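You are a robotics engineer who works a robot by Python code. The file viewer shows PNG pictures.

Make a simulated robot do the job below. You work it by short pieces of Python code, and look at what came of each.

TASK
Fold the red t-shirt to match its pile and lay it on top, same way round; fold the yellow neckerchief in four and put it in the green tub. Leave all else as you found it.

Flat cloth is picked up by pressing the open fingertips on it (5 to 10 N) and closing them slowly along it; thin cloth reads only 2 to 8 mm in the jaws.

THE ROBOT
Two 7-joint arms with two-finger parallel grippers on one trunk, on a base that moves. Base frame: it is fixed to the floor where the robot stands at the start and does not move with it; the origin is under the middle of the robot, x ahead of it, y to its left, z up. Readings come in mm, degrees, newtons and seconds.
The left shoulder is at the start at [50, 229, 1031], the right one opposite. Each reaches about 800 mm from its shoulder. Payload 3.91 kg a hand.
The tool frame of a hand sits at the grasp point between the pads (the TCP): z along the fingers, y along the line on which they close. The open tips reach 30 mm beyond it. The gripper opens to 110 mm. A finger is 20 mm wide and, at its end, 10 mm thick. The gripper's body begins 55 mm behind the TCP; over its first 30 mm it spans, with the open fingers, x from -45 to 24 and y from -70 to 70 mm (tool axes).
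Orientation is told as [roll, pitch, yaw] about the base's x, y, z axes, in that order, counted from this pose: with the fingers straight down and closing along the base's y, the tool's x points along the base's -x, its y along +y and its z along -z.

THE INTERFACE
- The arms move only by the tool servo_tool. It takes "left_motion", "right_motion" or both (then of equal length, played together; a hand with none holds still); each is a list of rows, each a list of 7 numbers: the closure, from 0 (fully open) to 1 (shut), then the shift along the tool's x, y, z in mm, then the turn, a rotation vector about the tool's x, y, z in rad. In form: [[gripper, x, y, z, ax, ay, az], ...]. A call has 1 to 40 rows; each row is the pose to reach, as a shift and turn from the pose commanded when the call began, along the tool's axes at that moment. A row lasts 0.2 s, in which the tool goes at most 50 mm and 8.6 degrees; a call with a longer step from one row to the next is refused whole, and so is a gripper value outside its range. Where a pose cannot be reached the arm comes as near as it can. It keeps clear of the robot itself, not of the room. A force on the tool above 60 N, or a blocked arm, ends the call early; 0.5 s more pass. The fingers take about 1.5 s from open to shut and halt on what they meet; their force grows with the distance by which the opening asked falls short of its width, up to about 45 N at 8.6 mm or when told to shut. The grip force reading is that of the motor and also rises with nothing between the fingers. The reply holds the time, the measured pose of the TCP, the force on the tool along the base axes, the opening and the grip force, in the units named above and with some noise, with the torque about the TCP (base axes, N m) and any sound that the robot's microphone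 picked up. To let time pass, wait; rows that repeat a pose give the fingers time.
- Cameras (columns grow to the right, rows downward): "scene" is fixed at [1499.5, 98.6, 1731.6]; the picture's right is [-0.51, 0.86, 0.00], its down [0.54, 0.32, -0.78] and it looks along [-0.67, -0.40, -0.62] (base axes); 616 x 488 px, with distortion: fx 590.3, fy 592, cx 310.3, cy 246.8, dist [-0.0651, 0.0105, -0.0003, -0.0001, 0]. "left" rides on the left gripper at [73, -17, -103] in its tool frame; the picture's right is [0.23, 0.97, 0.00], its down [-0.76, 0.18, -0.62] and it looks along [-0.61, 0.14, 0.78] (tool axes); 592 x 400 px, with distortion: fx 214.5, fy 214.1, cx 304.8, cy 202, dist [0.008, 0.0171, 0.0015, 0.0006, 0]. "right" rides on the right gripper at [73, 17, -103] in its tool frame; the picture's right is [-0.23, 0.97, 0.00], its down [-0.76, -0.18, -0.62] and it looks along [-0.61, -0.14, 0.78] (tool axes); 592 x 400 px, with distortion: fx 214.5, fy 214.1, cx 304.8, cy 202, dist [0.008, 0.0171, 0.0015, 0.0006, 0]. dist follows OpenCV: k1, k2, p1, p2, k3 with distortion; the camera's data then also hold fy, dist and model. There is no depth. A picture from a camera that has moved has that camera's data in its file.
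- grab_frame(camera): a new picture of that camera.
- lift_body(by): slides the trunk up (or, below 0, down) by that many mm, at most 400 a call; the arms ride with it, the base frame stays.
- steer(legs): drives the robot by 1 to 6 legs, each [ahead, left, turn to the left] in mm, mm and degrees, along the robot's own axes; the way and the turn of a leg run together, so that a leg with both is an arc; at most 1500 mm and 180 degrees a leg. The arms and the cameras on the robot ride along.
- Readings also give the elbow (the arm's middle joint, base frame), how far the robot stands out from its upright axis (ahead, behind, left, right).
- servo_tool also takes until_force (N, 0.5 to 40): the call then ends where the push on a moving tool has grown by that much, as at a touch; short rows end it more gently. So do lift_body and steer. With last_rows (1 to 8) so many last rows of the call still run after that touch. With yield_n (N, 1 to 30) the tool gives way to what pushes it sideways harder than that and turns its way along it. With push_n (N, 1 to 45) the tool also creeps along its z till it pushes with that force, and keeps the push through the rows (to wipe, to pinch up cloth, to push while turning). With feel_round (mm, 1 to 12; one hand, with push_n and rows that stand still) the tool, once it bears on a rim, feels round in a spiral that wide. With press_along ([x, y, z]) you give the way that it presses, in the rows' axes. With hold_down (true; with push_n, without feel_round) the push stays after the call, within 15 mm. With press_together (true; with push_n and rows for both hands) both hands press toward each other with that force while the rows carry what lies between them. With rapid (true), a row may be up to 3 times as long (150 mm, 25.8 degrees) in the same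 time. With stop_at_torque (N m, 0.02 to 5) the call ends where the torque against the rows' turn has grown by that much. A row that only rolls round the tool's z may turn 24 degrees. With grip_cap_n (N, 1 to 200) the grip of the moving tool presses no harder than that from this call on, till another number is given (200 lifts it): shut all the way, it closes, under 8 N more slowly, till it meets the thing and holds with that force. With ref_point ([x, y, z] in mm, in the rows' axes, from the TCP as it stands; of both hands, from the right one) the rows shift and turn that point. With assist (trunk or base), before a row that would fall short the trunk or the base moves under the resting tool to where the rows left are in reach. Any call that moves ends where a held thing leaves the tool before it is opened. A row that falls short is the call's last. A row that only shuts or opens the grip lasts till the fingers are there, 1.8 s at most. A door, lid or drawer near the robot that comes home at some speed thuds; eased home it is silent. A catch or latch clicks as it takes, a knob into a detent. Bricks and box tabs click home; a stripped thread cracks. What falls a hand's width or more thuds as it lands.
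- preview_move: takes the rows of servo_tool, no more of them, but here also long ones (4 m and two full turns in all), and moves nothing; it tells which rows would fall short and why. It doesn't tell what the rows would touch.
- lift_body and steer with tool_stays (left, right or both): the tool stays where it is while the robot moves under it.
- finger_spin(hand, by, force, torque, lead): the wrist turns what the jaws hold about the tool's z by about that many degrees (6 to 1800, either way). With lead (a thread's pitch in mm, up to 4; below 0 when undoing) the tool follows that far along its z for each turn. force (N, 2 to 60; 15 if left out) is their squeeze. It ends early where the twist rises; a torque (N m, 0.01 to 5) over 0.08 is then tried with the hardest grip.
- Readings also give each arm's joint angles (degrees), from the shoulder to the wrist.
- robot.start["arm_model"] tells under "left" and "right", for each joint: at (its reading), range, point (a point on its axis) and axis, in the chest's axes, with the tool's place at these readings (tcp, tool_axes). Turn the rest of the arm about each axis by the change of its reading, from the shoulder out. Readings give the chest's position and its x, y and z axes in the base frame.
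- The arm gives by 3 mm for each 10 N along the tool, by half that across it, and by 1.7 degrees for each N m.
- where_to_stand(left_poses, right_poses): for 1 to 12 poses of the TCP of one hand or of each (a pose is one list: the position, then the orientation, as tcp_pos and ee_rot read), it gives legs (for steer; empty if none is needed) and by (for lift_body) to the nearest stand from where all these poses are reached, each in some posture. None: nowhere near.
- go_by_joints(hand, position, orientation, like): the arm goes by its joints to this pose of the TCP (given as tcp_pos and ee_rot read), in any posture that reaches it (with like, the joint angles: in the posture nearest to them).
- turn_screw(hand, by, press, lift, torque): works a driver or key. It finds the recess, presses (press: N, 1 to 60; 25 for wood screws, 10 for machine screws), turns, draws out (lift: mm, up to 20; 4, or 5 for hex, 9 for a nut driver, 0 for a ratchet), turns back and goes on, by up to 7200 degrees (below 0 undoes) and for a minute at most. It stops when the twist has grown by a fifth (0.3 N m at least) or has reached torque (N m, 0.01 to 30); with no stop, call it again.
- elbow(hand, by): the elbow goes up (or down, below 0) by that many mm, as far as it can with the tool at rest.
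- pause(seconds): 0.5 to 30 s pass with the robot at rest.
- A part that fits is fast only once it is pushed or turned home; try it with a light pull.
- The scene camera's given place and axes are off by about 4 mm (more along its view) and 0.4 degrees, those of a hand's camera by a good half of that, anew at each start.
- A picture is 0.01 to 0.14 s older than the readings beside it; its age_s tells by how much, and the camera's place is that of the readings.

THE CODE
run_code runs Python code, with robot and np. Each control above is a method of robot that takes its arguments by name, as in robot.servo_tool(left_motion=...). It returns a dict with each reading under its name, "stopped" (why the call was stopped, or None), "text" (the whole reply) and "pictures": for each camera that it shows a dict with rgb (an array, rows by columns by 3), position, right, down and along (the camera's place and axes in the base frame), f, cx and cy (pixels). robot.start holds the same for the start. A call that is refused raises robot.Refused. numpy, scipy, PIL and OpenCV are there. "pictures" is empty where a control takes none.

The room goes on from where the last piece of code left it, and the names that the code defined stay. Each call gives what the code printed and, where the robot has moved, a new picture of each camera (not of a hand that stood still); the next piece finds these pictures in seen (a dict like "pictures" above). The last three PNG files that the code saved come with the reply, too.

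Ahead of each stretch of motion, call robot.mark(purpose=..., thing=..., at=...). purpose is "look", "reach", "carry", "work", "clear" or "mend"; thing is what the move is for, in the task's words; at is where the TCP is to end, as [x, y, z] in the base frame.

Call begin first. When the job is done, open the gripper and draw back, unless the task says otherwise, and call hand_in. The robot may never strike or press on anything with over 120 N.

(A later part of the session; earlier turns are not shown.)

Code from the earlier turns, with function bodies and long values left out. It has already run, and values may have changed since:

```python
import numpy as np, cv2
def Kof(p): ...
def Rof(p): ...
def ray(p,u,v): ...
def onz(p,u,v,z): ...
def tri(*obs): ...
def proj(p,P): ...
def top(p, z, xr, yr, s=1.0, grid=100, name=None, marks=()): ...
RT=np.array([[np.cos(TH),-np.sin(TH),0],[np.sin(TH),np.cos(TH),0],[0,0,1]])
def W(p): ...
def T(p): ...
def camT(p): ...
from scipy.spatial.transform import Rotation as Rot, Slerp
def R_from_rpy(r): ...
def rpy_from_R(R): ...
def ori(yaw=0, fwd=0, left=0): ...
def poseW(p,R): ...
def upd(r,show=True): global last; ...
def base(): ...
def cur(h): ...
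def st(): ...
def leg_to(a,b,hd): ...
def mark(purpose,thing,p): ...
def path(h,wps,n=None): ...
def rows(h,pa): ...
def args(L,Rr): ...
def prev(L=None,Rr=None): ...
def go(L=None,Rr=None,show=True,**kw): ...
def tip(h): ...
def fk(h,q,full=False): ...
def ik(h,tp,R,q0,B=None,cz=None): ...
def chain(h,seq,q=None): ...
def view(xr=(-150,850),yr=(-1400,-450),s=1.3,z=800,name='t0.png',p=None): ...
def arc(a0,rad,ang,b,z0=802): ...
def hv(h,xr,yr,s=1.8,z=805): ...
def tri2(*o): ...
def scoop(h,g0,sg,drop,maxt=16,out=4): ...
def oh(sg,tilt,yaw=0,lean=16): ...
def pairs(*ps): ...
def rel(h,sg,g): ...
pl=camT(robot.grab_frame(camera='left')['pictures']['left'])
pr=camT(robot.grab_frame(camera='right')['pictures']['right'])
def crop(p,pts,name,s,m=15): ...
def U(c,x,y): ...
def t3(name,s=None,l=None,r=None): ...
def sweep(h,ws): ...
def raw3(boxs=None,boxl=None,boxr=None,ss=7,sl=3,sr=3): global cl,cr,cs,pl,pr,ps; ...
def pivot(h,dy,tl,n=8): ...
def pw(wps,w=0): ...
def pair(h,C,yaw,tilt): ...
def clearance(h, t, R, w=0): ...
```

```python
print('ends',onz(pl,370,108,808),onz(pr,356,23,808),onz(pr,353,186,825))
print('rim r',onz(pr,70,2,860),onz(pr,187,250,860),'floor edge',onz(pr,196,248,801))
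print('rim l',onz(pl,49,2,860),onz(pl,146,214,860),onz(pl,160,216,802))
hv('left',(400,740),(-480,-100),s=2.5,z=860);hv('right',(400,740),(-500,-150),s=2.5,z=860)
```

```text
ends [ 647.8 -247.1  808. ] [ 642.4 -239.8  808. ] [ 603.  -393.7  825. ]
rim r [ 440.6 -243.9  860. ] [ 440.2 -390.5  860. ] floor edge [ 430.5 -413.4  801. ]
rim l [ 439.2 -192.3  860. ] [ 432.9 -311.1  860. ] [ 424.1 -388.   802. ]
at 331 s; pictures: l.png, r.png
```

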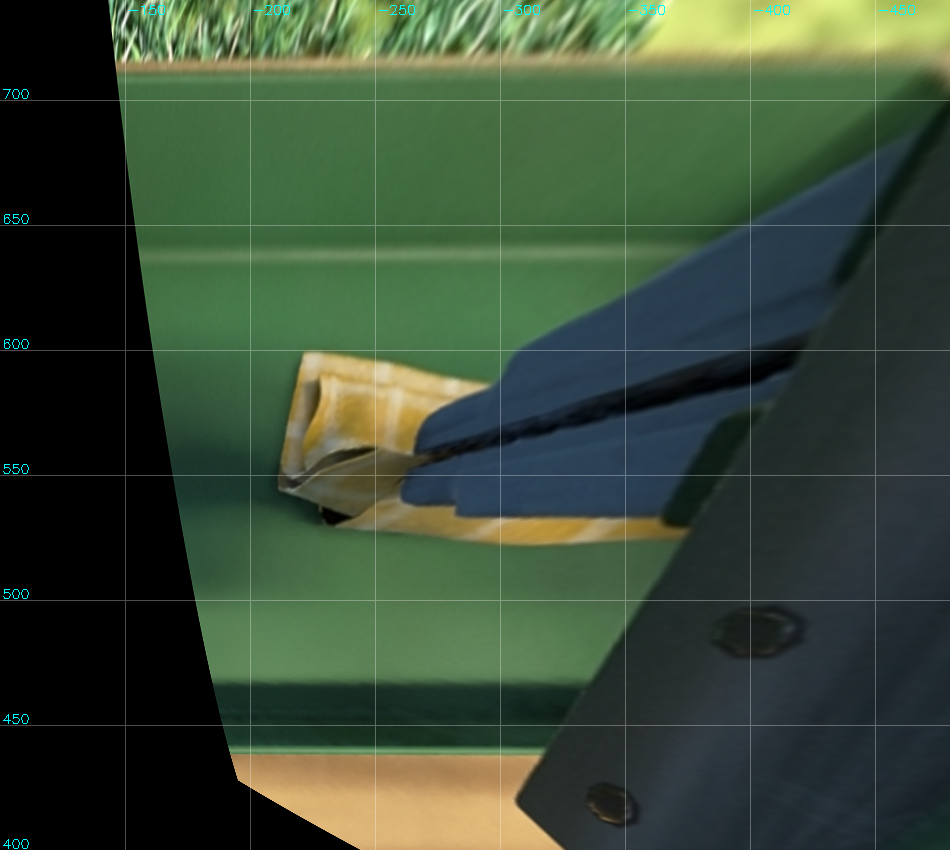

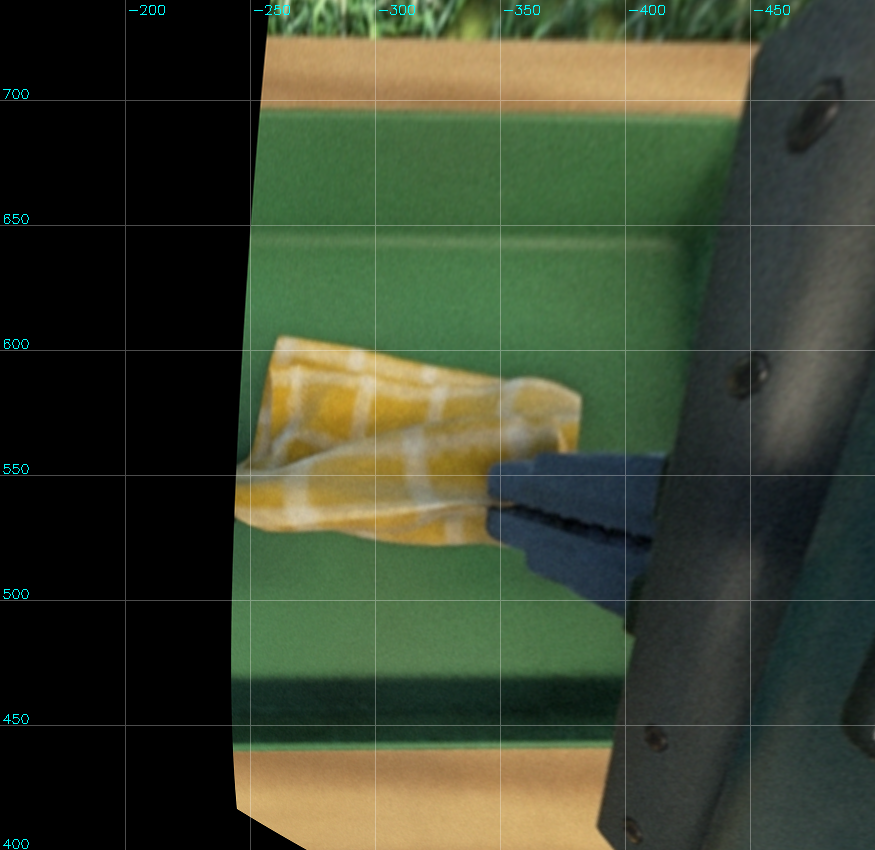

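```python
mark('carry','yellow neckerchief',(485,-249,853))
go(*pw([((512,-302,862),90,17,3),((497,-302,843),90,14,2)]),show=False)
go(*pw([((488,-302,823),90,12,3)]),until_force=5)
raw3([[450,-150,800],[720,-200,800],[720,-450,800],[460,-420,920]],[[460,-200,800],[680,-200,800],[460,-420,800],[660,-400,800]],[[460,-240,800],[680,-240,800],[460,-430,800],[680,-420,800]],6,4,4)
```

```text
t 333.7 stopped: None base [-164.4 -337.     0. ] chest z 1136.0
  left tcp [ 485.3 -248.   852.9] tip [ 491.4 -253.1  824. ] rpy [ 12.1  -9.6 -92. ] F [ 0.3 -1.1  0.4] w 2.5 gf 45.2 q [  85.   10. -103.   43.   99.  -61.  -58.] elb [ 191.  -71. 1103.]
  right tcp [ 478.4 -361.5  850.4] tip [ 484.2 -351.3  822.8] rpy [ 12.5  19.4 -85.9] F [0.  1.7 0.4] w 2.5 gf 45.0 q [  84.    6. -104.   42.  -71.   55.  -62.] elb [ 192. -578. 1098.]
  > left joints allow a turn about the tool's z of: [110.0, -230.0]
  > right joints allow a turn about the tool's z of: [240.0, -110.0]
  > stops so far: 1
s.png 51 306 6 [ 778.  340. 1732.]
l.png 234 46 4 [ 450. -158.  937.]
r.png 208 0 4 [ 471. -328.  972.]
at 334 s; pictures: scene, right, left, s.png, l.png, r.png
```

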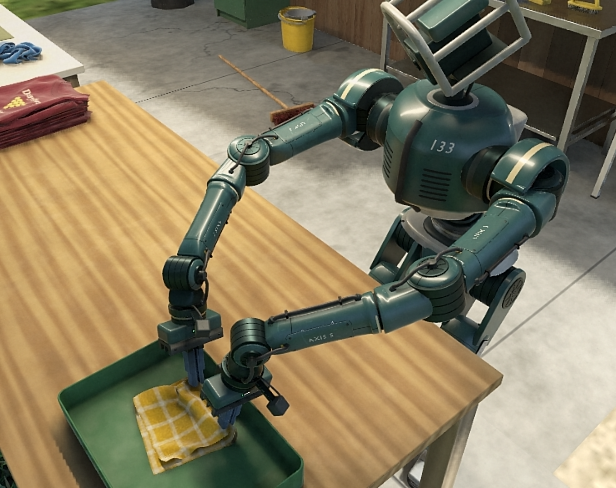

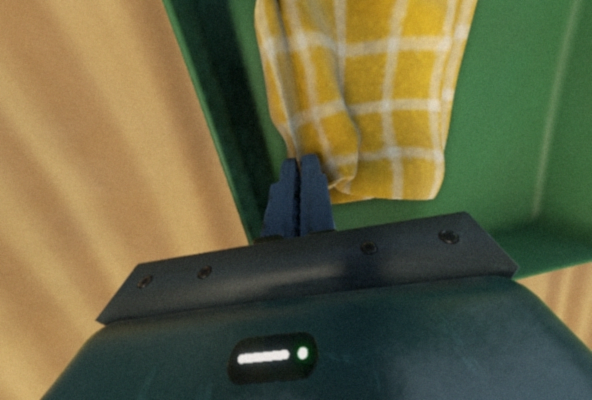

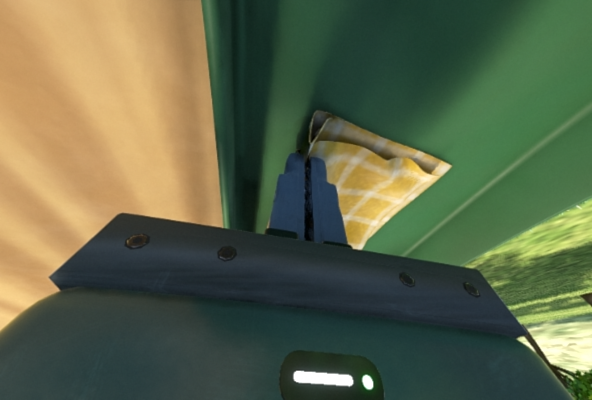

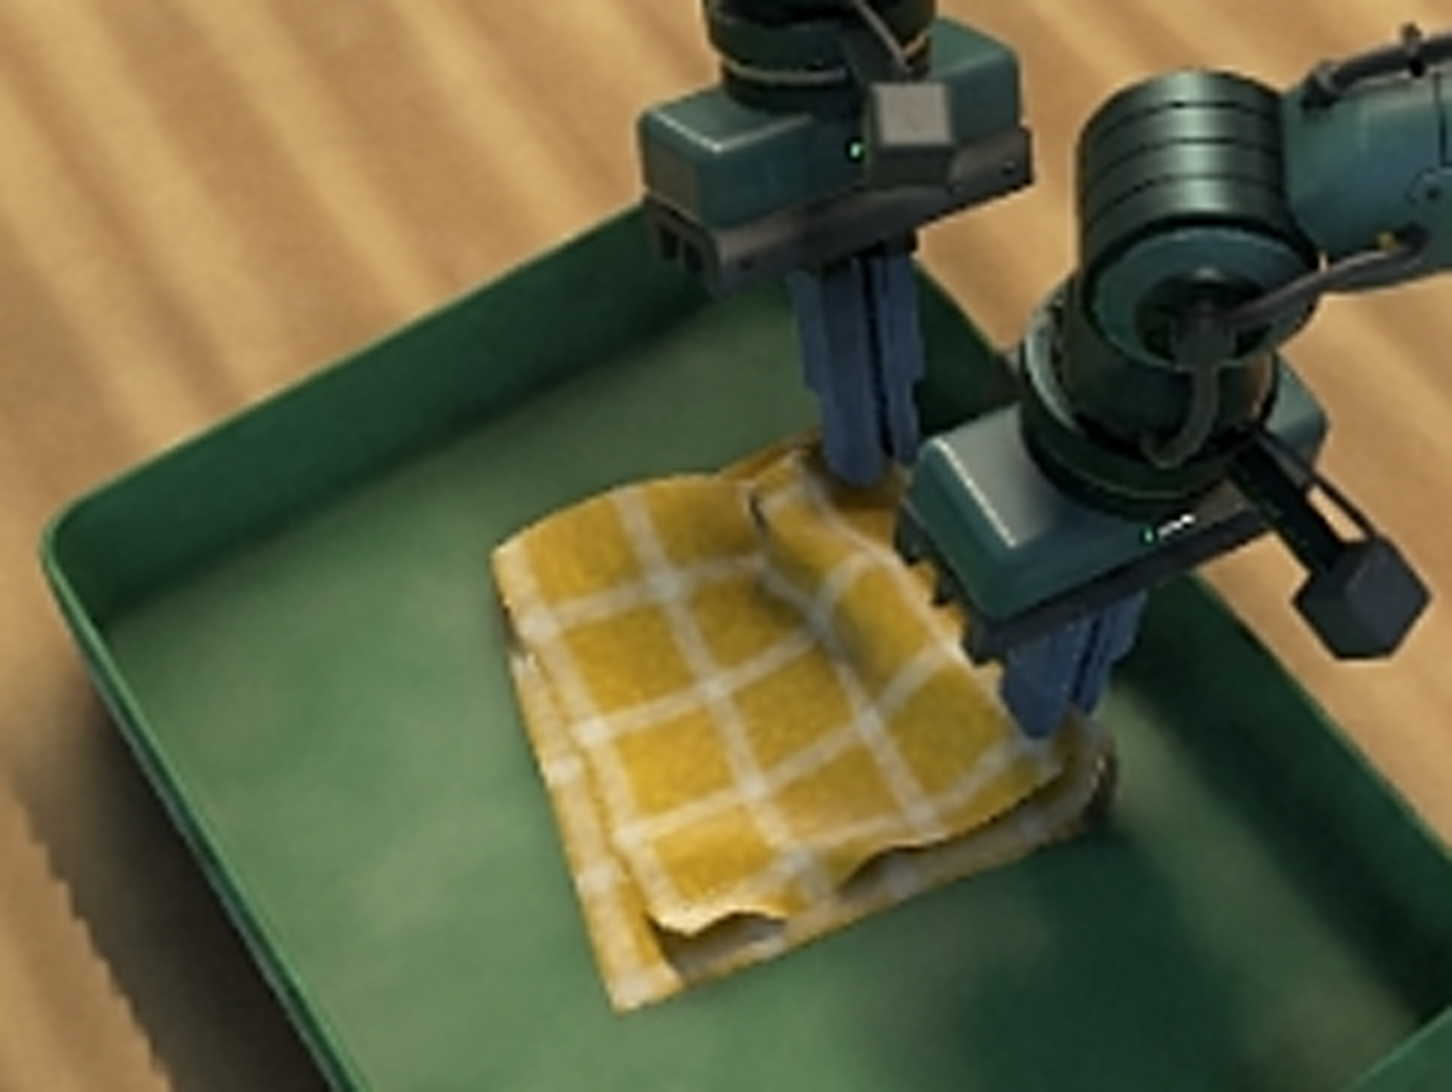

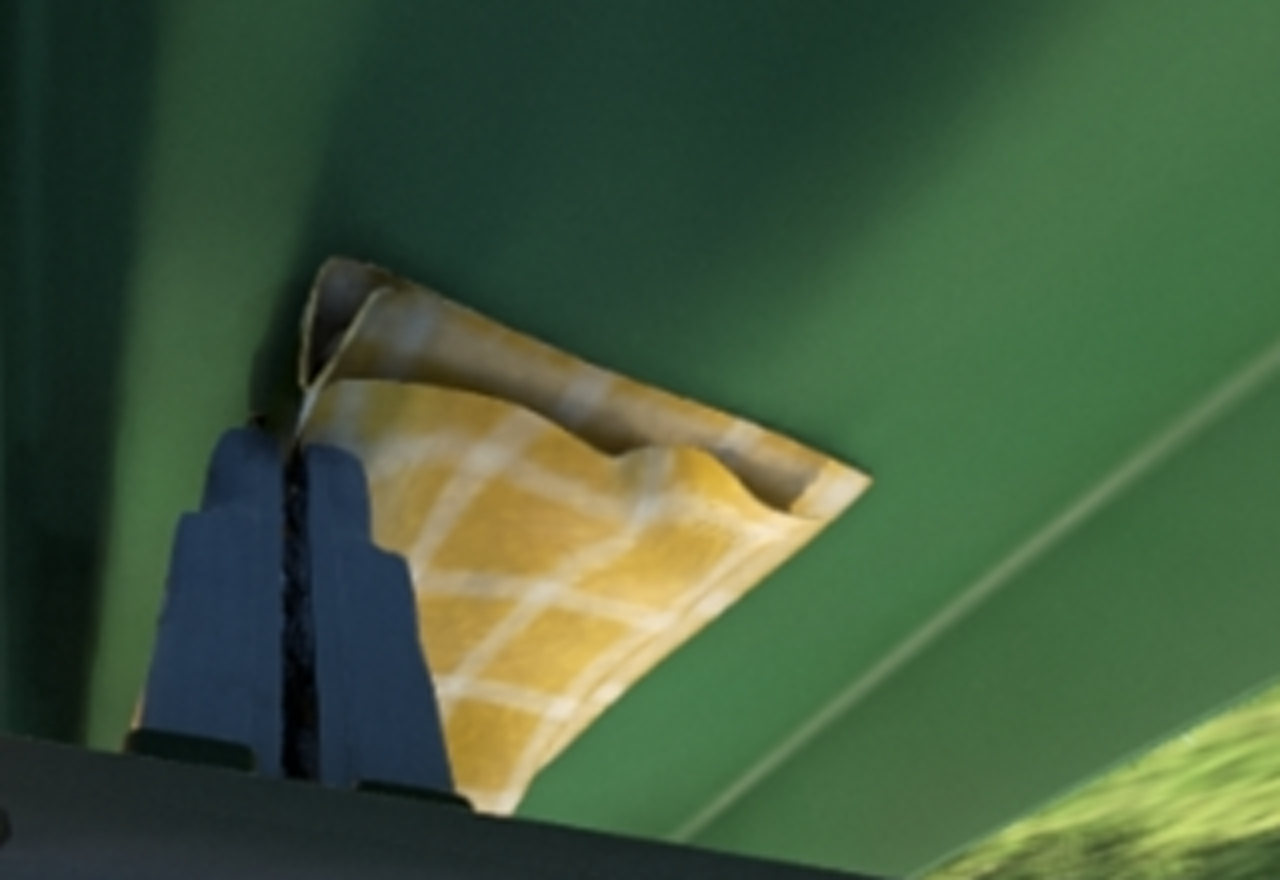

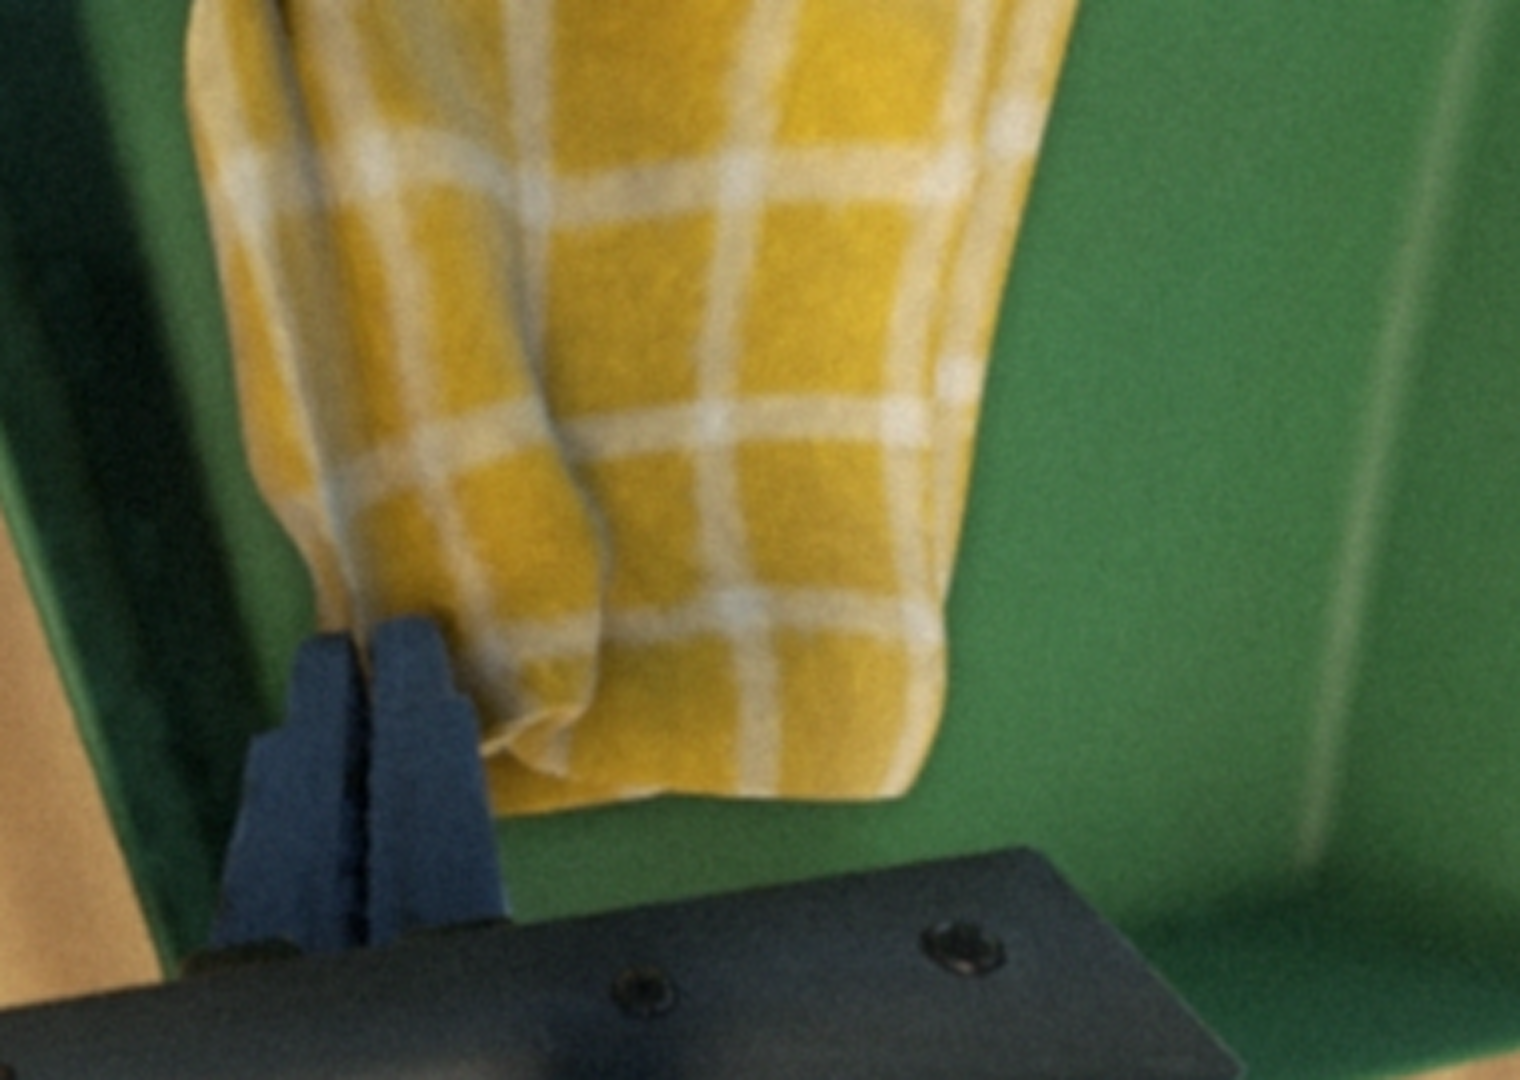

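```python
mark('clear','yellow neckerchief',(440,-200,985))
def pw2(wps):
    out=[]
    for h,sg in(('left',1),('right',-1)):
        l=[]
        for C,t,w,sp,n in wps:
            p,R=pair(h,C,90,t);l.append((p+[0,sg*sp,0],R,w,n))
        out.append(l)
    return out
L,Rr=pw2([((488,-302,823),12,18,0,2),((485,-302,838),12,20,0,2),((482,-302,880),15,24,3,3),((455,-295,950),22,50,30,4)])
tx=robot.preview_move(**args(L,Rr))['text'];print(tx)
if tx.startswith('every'):
    go(L,Rr)
    ps=camT(robot.grab_frame(camera='scene')['pictures']['scene'])
    cs=crop(ps,[[450,-180,800],[680,-200,800],[680,-430,800],[450,-430,850]],'s.png',8)
    pl=hv('left',(420,720),(-460,-160),s=3,z=812);pr=hv('right',(420,720),(-460,-160),s=3,z=812)
```

```text
every row is in reach
t 336.4 stopped: None base [-164.4 -337.     0. ] chest z 1133.0
  left tcp [ 447.  -210.   979.1] tip [ 458.  -215.1  951.7] rpy [ 22.2  -9.1 -93.6] F [0.6 0.  0. ] w 49.9 gf 0.2 q [ 103.   28. -108.   78.   94.  -60.  -42.] elb [ 159.   26. 1192.]
  right tcp [ 441.7 -384.5  974.5] tip [ 452.3 -374.4  948.3] rpy [ 23.3  18.3 -82.3] F [-0.2  0.3  0. ] w 49.9 gf 0.0 q [ 103.   23. -109.   77.  -79.   50.  -42.] elb [ 172. -666. 1191.]
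  > left joints allow a turn about the tool's z of: [130.0, -210.0]
  > right joints allow a turn about the tool's z of: [230.0, -130.0]
  > stops so far: 1
s.png 76 325 8 [ 778.  340. 1732.]
at 336 s; pictures: scene, right, left, s.png, l.png, r.png
```

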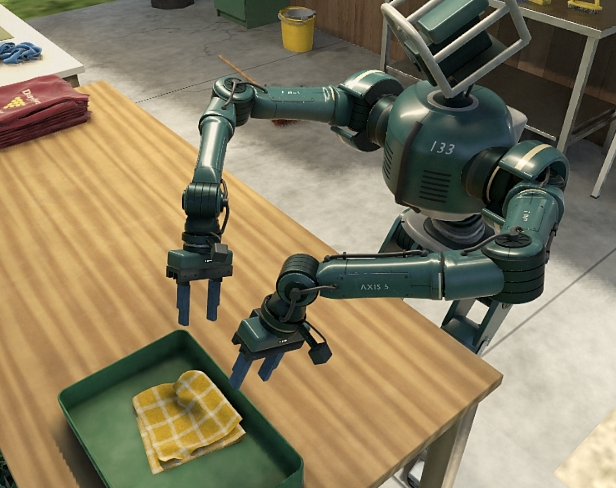

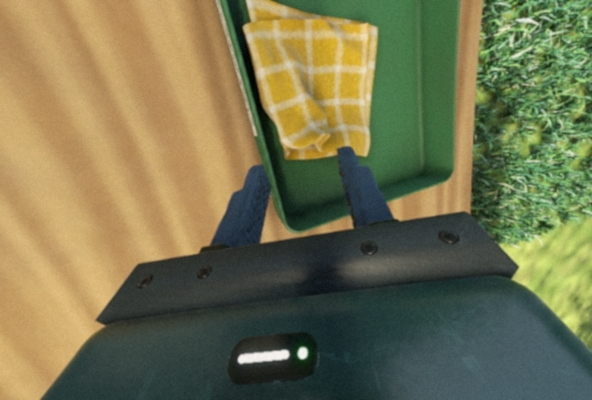

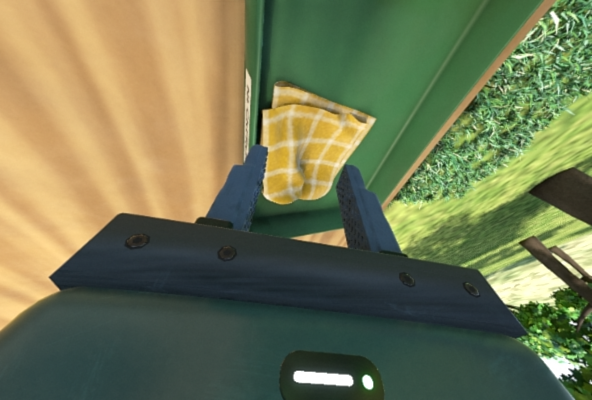

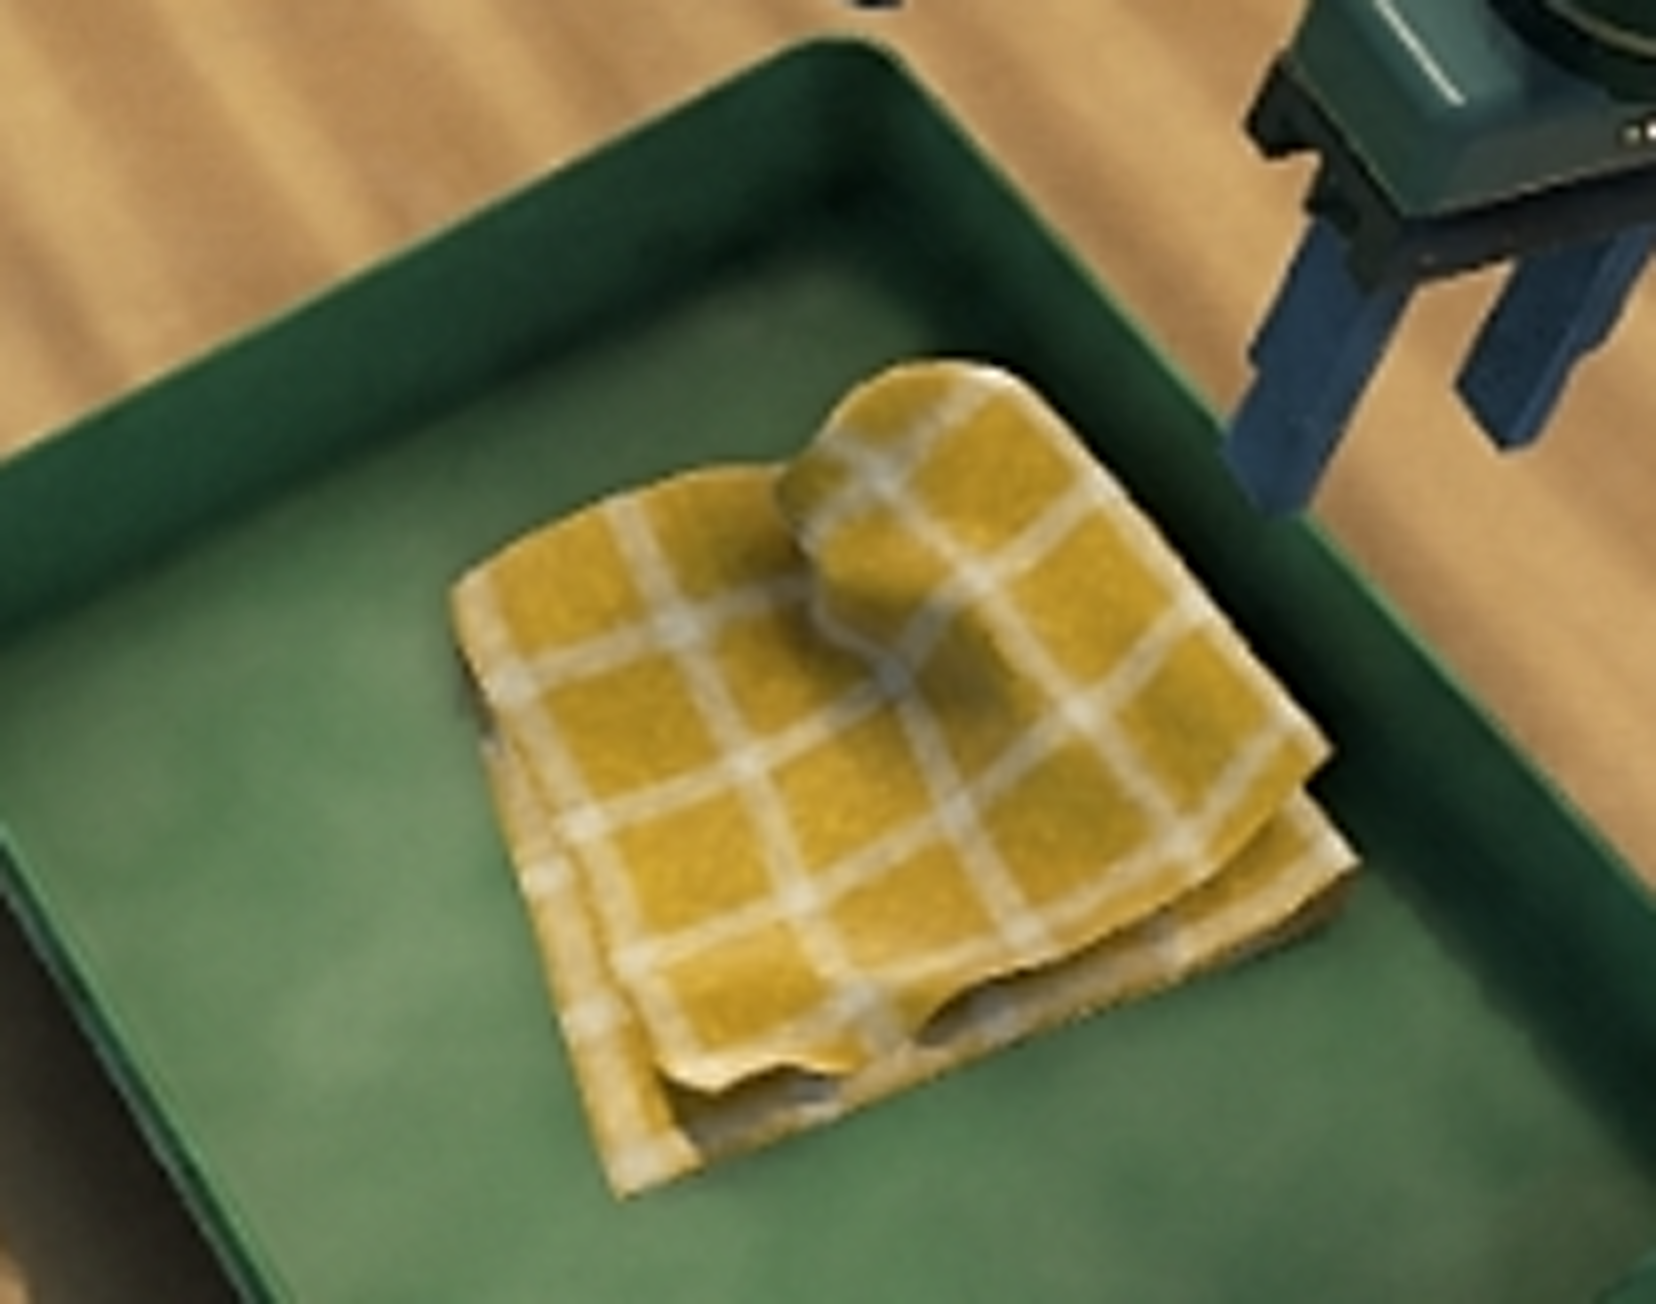

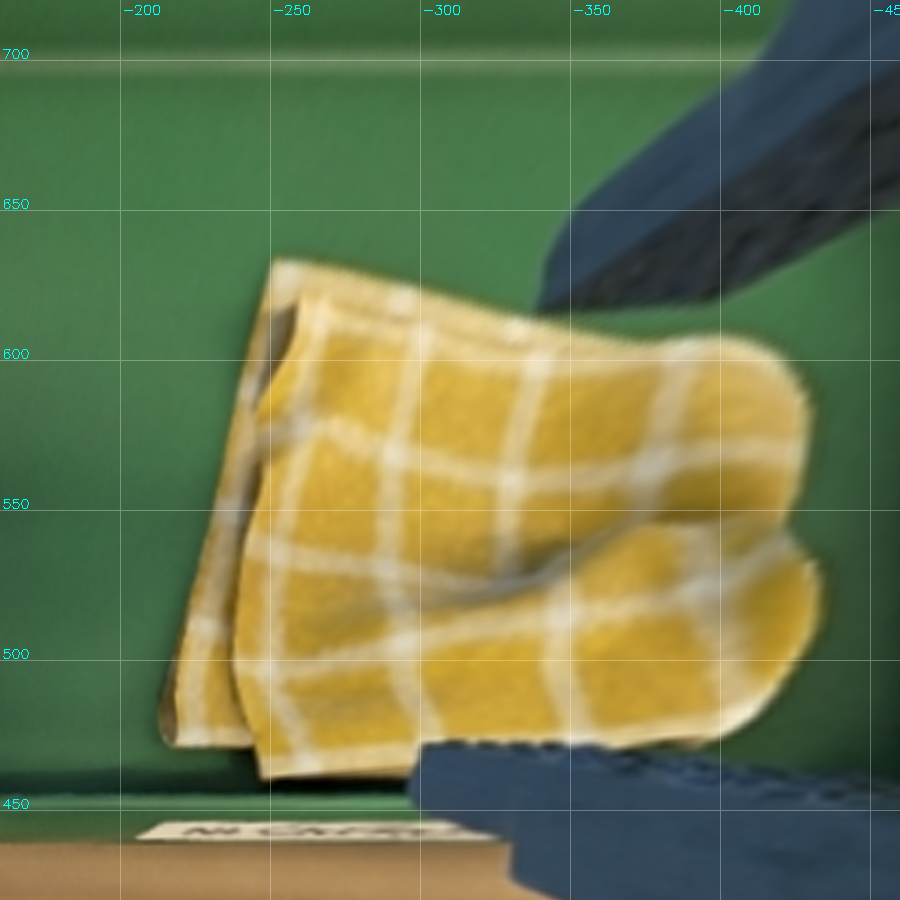

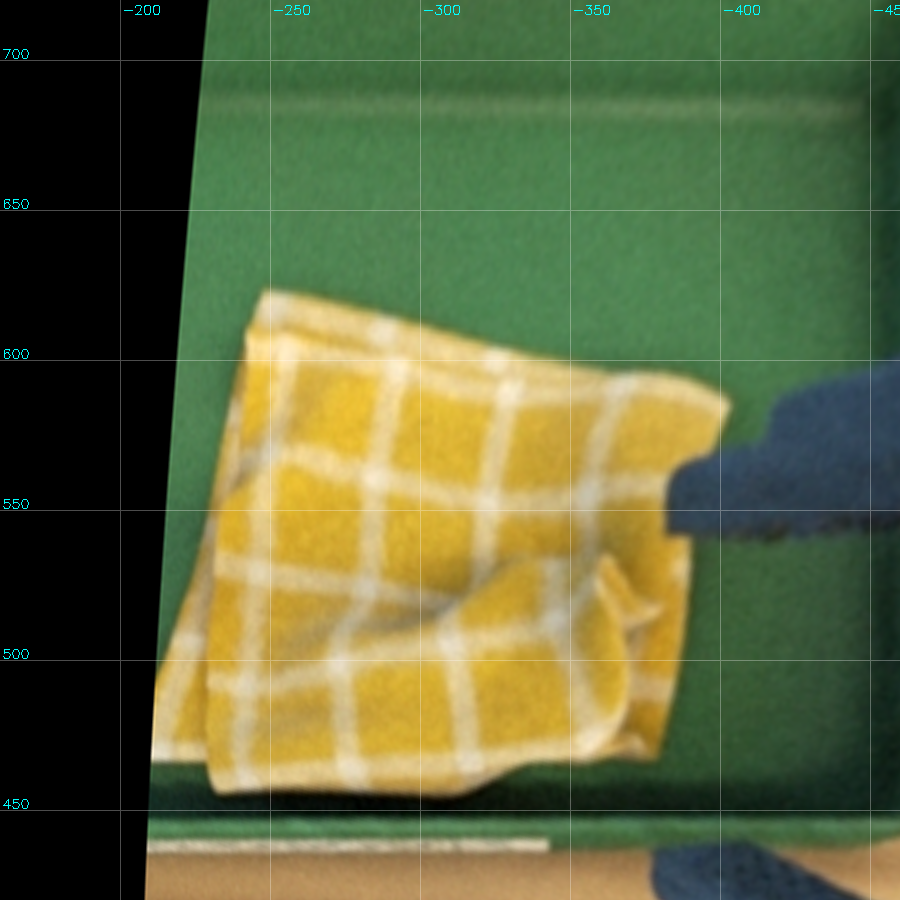

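```python
def RV(c,r): return proj(pr,[720-r/3,-160-c/3,812])[0]
def LV(c,r): return proj(pl,[720-r/3,-160-c/3,812])[0]
for nm,s_,r_,l_ in(('A',(878,478),(553,622),(712,590)),('B',(975,578),(448,637),(558,612)),('C',(1078,712),(340,660),(402,645)),('D',(1180,840),(245,686),(272,672)),('E',(680,632),(590,495),(652,468)),('F',(748,765),(488,503),(513,482)),('G',(893,678),(478,603),(508,585)),('H',(955,812),(370,590),(388,570)),('f1',(990,385),(592,742),(740,708)),('f2',(1095,485),(468,770),(582,738)),('f3',(1190,608),(355,775),None),('f4',(1285,725),(245,780),(312,765)),('e1',(510,690),(620,385),(688,347)),('e2',(585,825),(510,388),(540,355)),('corner FR',(453,590),(730,405),None),('corner FL',(622,1197),(265,290),(273,260))):
    o=[(ps,*U(cs,*s_)),(pr,*RV(*r_))]
    print(nm,*tri(*o), tri((pl,*LV(*l_)),(pr,*RV(*r_)))[0] if l_ else '')
cr=crop(pr,[[450,-220,800],[640,-220,800],[450,-410,800],[640,-410,800]],'r.png',7)
cl=crop(pl,[[450,-210,800],[640,-220,800],[450,-430,800],[640,-430,800]],'l.png',7)
```

```text
A [ 509.3 -349.2  837.9] [7.0, 7.0] [ 498.1 -345.2  857.5]
B [ 505.5 -315.4  832.5] [5.5, 5.5] [ 497.7 -314.1  846.1]
C [ 502.4 -278.1  819.4] [5.4, 5.4] [ 494.6 -278.9  833. ]
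D [ 498.3 -242.5  806.7] [6.2, 6.2] [ 490.2 -245.2  822.1]
E [ 561.7 -360.9  809.3] [6.3, 6.3] [ 547.8 -355.9  831.5]
F [ 564.5 -325.4  799.2] [6.7, 6.7] [ 550.8 -323.   820.5]
G [ 527.  -322.1  804.9] [6.2, 6.2] [ 517.3 -320.1  822.3]
H [ 533.3 -284.   800.8] [6.4, 6.4] [ 523.4 -284.3  818.7]
f1 [ 473.  -360.4  834.5] [6.2, 6.2] [ 466.1 -356.1  854.8]
f2 [ 466.5 -322.   830.4] [7.4, 7.4] [ 459.9 -320.   847.3]
f3 [ 465.9 -284.2  822.4] [6.8, 6.8] 
f4 [ 465.  -246.8  817.5] [6.7, 6.7] [ 457.3 -250.4  835. ]
e1 [ 600.7 -371.8  807.2] [6.9, 6.9] [ 582.4 -365.   832.7]
e2 [ 603.1 -333.1  801. ] [6.2, 6.2] [ 588.7 -330.   821.8]
corner FR [ 597.4 -410.8  801.3] [7.0, 7.0] 
corner FL [ 640.2 -246.3  797.4] [6.3, 6.3] [ 624.7 -248.3  815.9]
r.png 217 0 7 [ 413. -351. 1093.]
l.png 231 54 7 [ 398. -120. 1056.]
at 336 s; pictures: r.png, l.png
```

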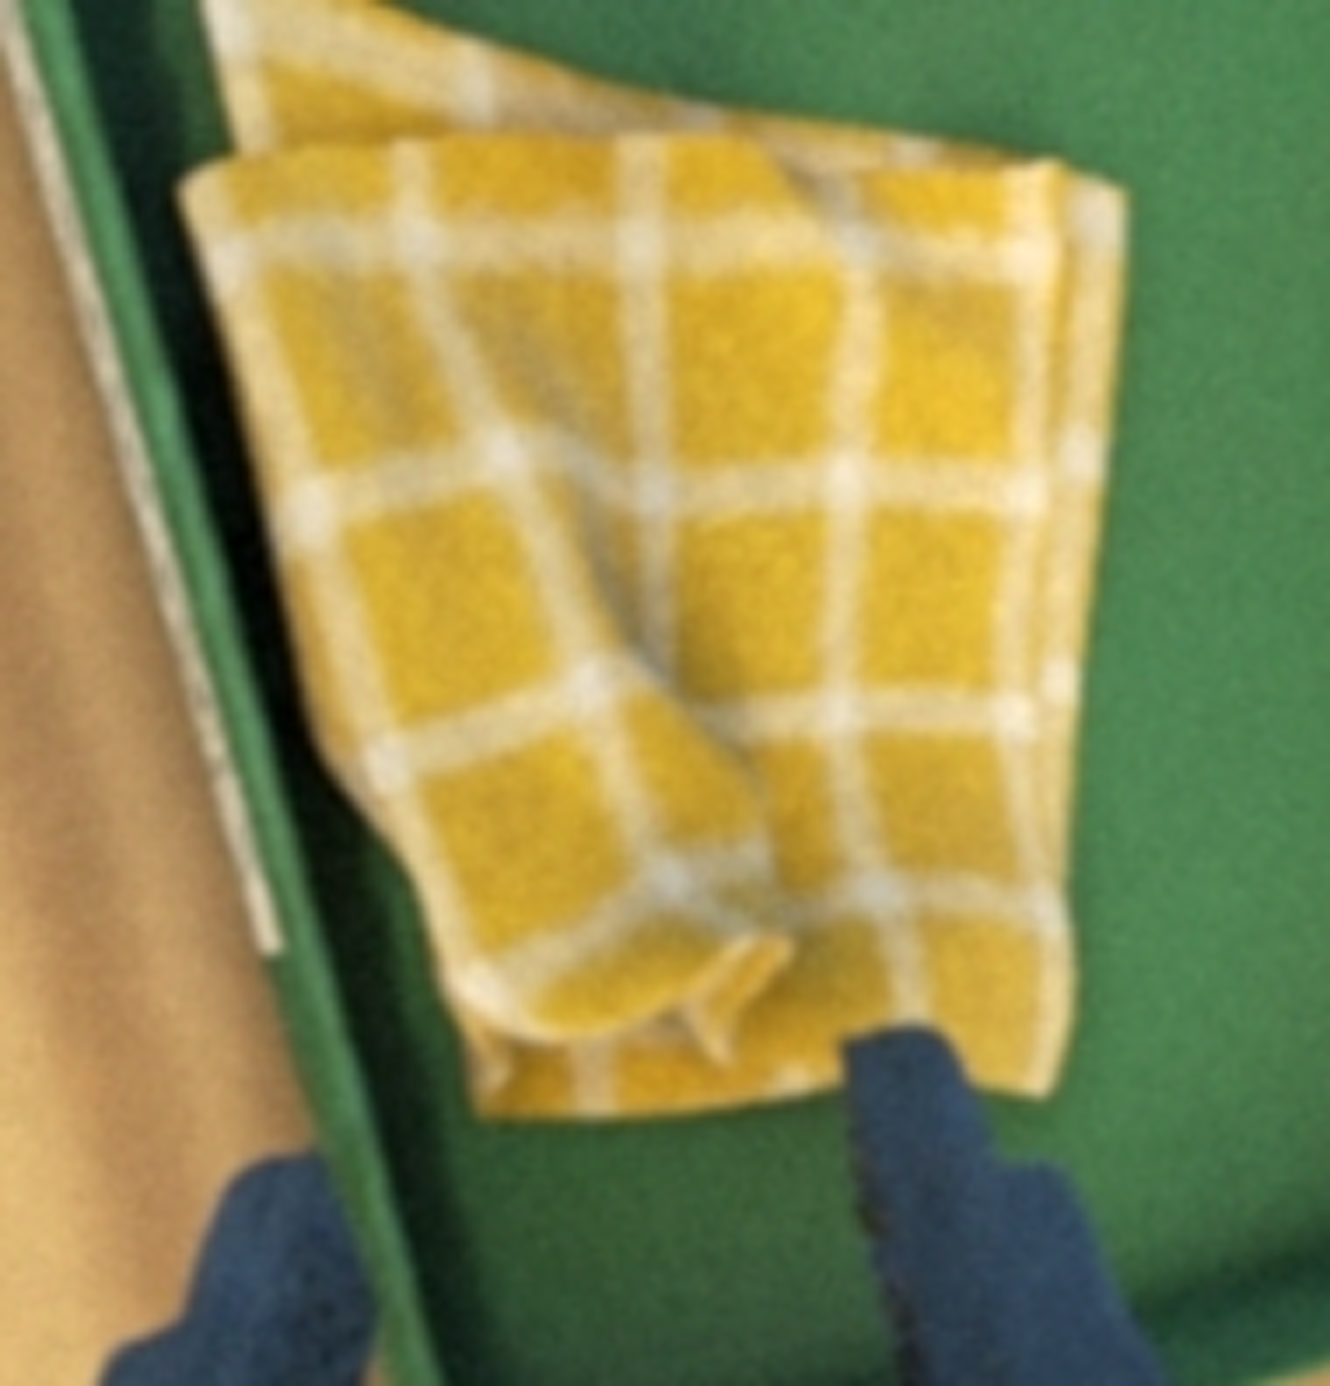

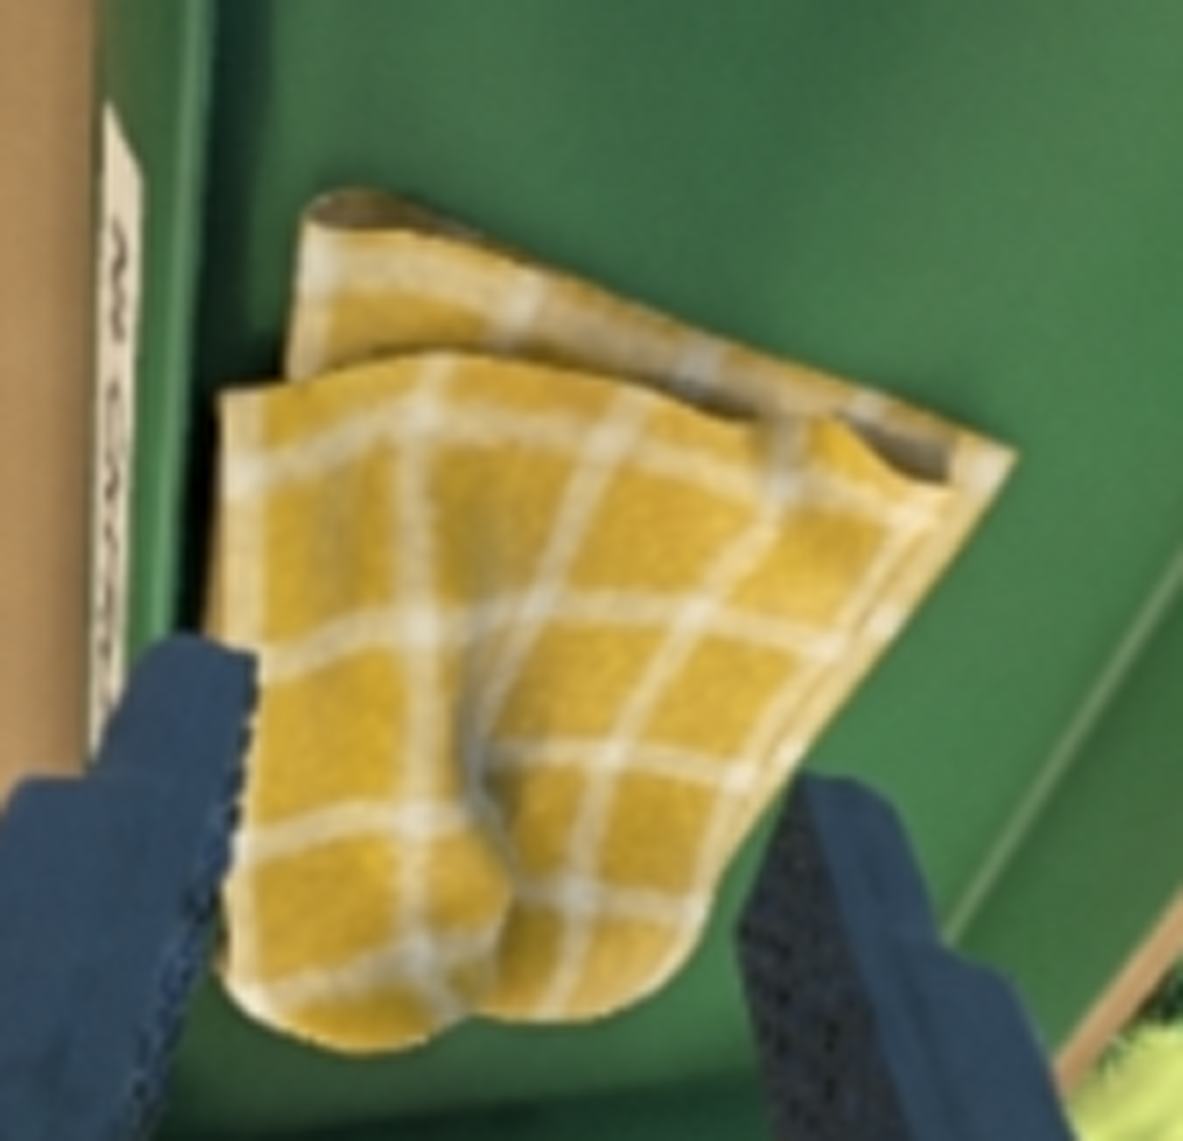

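```python
def sq(w,tl,z=806,side=14,yaw=-10,c=(478,-353)):
    # near finger centre at c; closing axis heading `yaw` from +a
    R=Rot.from_euler('z',yaw,degrees=True).as_matrix()@Rot.from_rotvec([0,-np.radians(tl),0]).as_matrix()@ori(-90,0,side)
    y=R[:,1]*np.sign(R[0,1])
    return np.array([c[0],c[1],z])+(w/2+5)*y,R
for w in(60,110): print(sq(w,2)[0],clearance('right',*sq(w,2),w))
for B in((-165,-337,15),(-165,-337,20),(-165,-337,25),(-175,-337,25),(-175,-337,30)):
    print(B);chain('right',[(*sq(62,2,870),B),(*sq(62,2),B),(*sq(110,1.5),B)])
def pose6(t,R): return [float(x) for x in W(t-30*R[:,2])]+[float(x) for x in rpy_from_R(RT@R)]
print(robot.where_to_stand(right_poses=[pose6(*sq(62,2)),pose6(*sq(110,1.5))])['text'])
cs2=crop(ps,[[-350,-100,500],[100,-100,600],[100,-550,800],[-350,-550,1100]],'s.png',5)
```

```text
[ 512.4 -359.1  807.2] (np.float64(6.0), np.float64(38.0), np.float64(803.0))
[ 537.1 -363.4  808.1] (np.float64(6.0), np.float64(35.0), np.float64(803.0))
(-165, -337, 15)
right [ 513.4 -359.2  871.3] err 0.0 [  91.   24. -106.   47.  -69.   68.  -46.] elb [ 252. -572. 1135.]
right [ 513.4 -359.2  807.3] err 0.0 [  84.   21. -105.   42.  -71.   64.  -49.] elb [ 251. -560. 1097.]
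right [ 537.1 -363.4  807.6] err 0.0 [  81.   12. -101.   20.  -70.   69.  -61.] elb [ 247. -510. 1082.]
(-165, -337, 20)
right [ 513.4 -359.2  871.3] err 0.0 [  94.   34. -109.   57.  -70.   66.  -41.] elb [ 266. -589. 1143.]
right [ 513.4 -359.2  807.3] err 0.0 [  86.   32. -107.   52.  -73.   61.  -44.] elb [ 267. -579. 1107.]
right [ 537.1 -363.4  807.6] err 0.0 [  83.   26. -103.   39.  -71.   65.  -52.] elb [ 268. -552. 1094.]
(-165, -337, 25)
right [ 513.4 -359.2  871.3] err 0.0 [  96.   43. -110.   65.  -72.   64.  -38.] elb [ 277. -601. 1149.]
right [ 513.4 -359.2  807.3] err 0.0 [  87.   41. -108.   61.  -74.   59.  -40.] elb [ 280. -592. 1114.]
right [ 537.1 -363.4  807.6] err 0.0 [  84.   37. -104.   50.  -72.   63.  -47.] elb [ 283. -571. 1103.]
(-175, -337, 25)
right [ 513.4 -359.2  871.3] err 0.0 [  95.   41. -110.   61.  -71.   65.  -40.] elb [ 270. -593. 1146.]
right [ 513.4 -359.2  807.3] err 0.0 [  86.   39. -108.   57.  -73.   60.  -42.] elb [ 271. -583. 1111.]
right [ 537.1 -363.4  807.6] err 0.0 [  84.   35. -104.   45.  -71.   64.  -50.] elb [ 274. -559. 1099.]
(-175, -337, 30)
right [ 513.4 -359.2  871.3] err 0.0 [  97.   51. -111.   68.  -73.   64.  -38.] elb [ 279. -603. 1150.]
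right [ 513.4 -359.2  807.3] err 0.0 [  88.   49. -109.   64.  -74.   58.  -39.] elb [ 282. -593. 1117.]
right [ 537.1 -363.4  807.6] err 0.0 [  85.   45. -105.   54.  -72.   62.  -46.] elb [ 286. -574. 1107.]
legs: [[-75.0, 0.0, 0.0], [0.0, 0.0, 60.0]]
by: -100.0
s.png 279 81 5 [ 778.  340. 1732.]
at 336 s; pictures: scene, s.png
```

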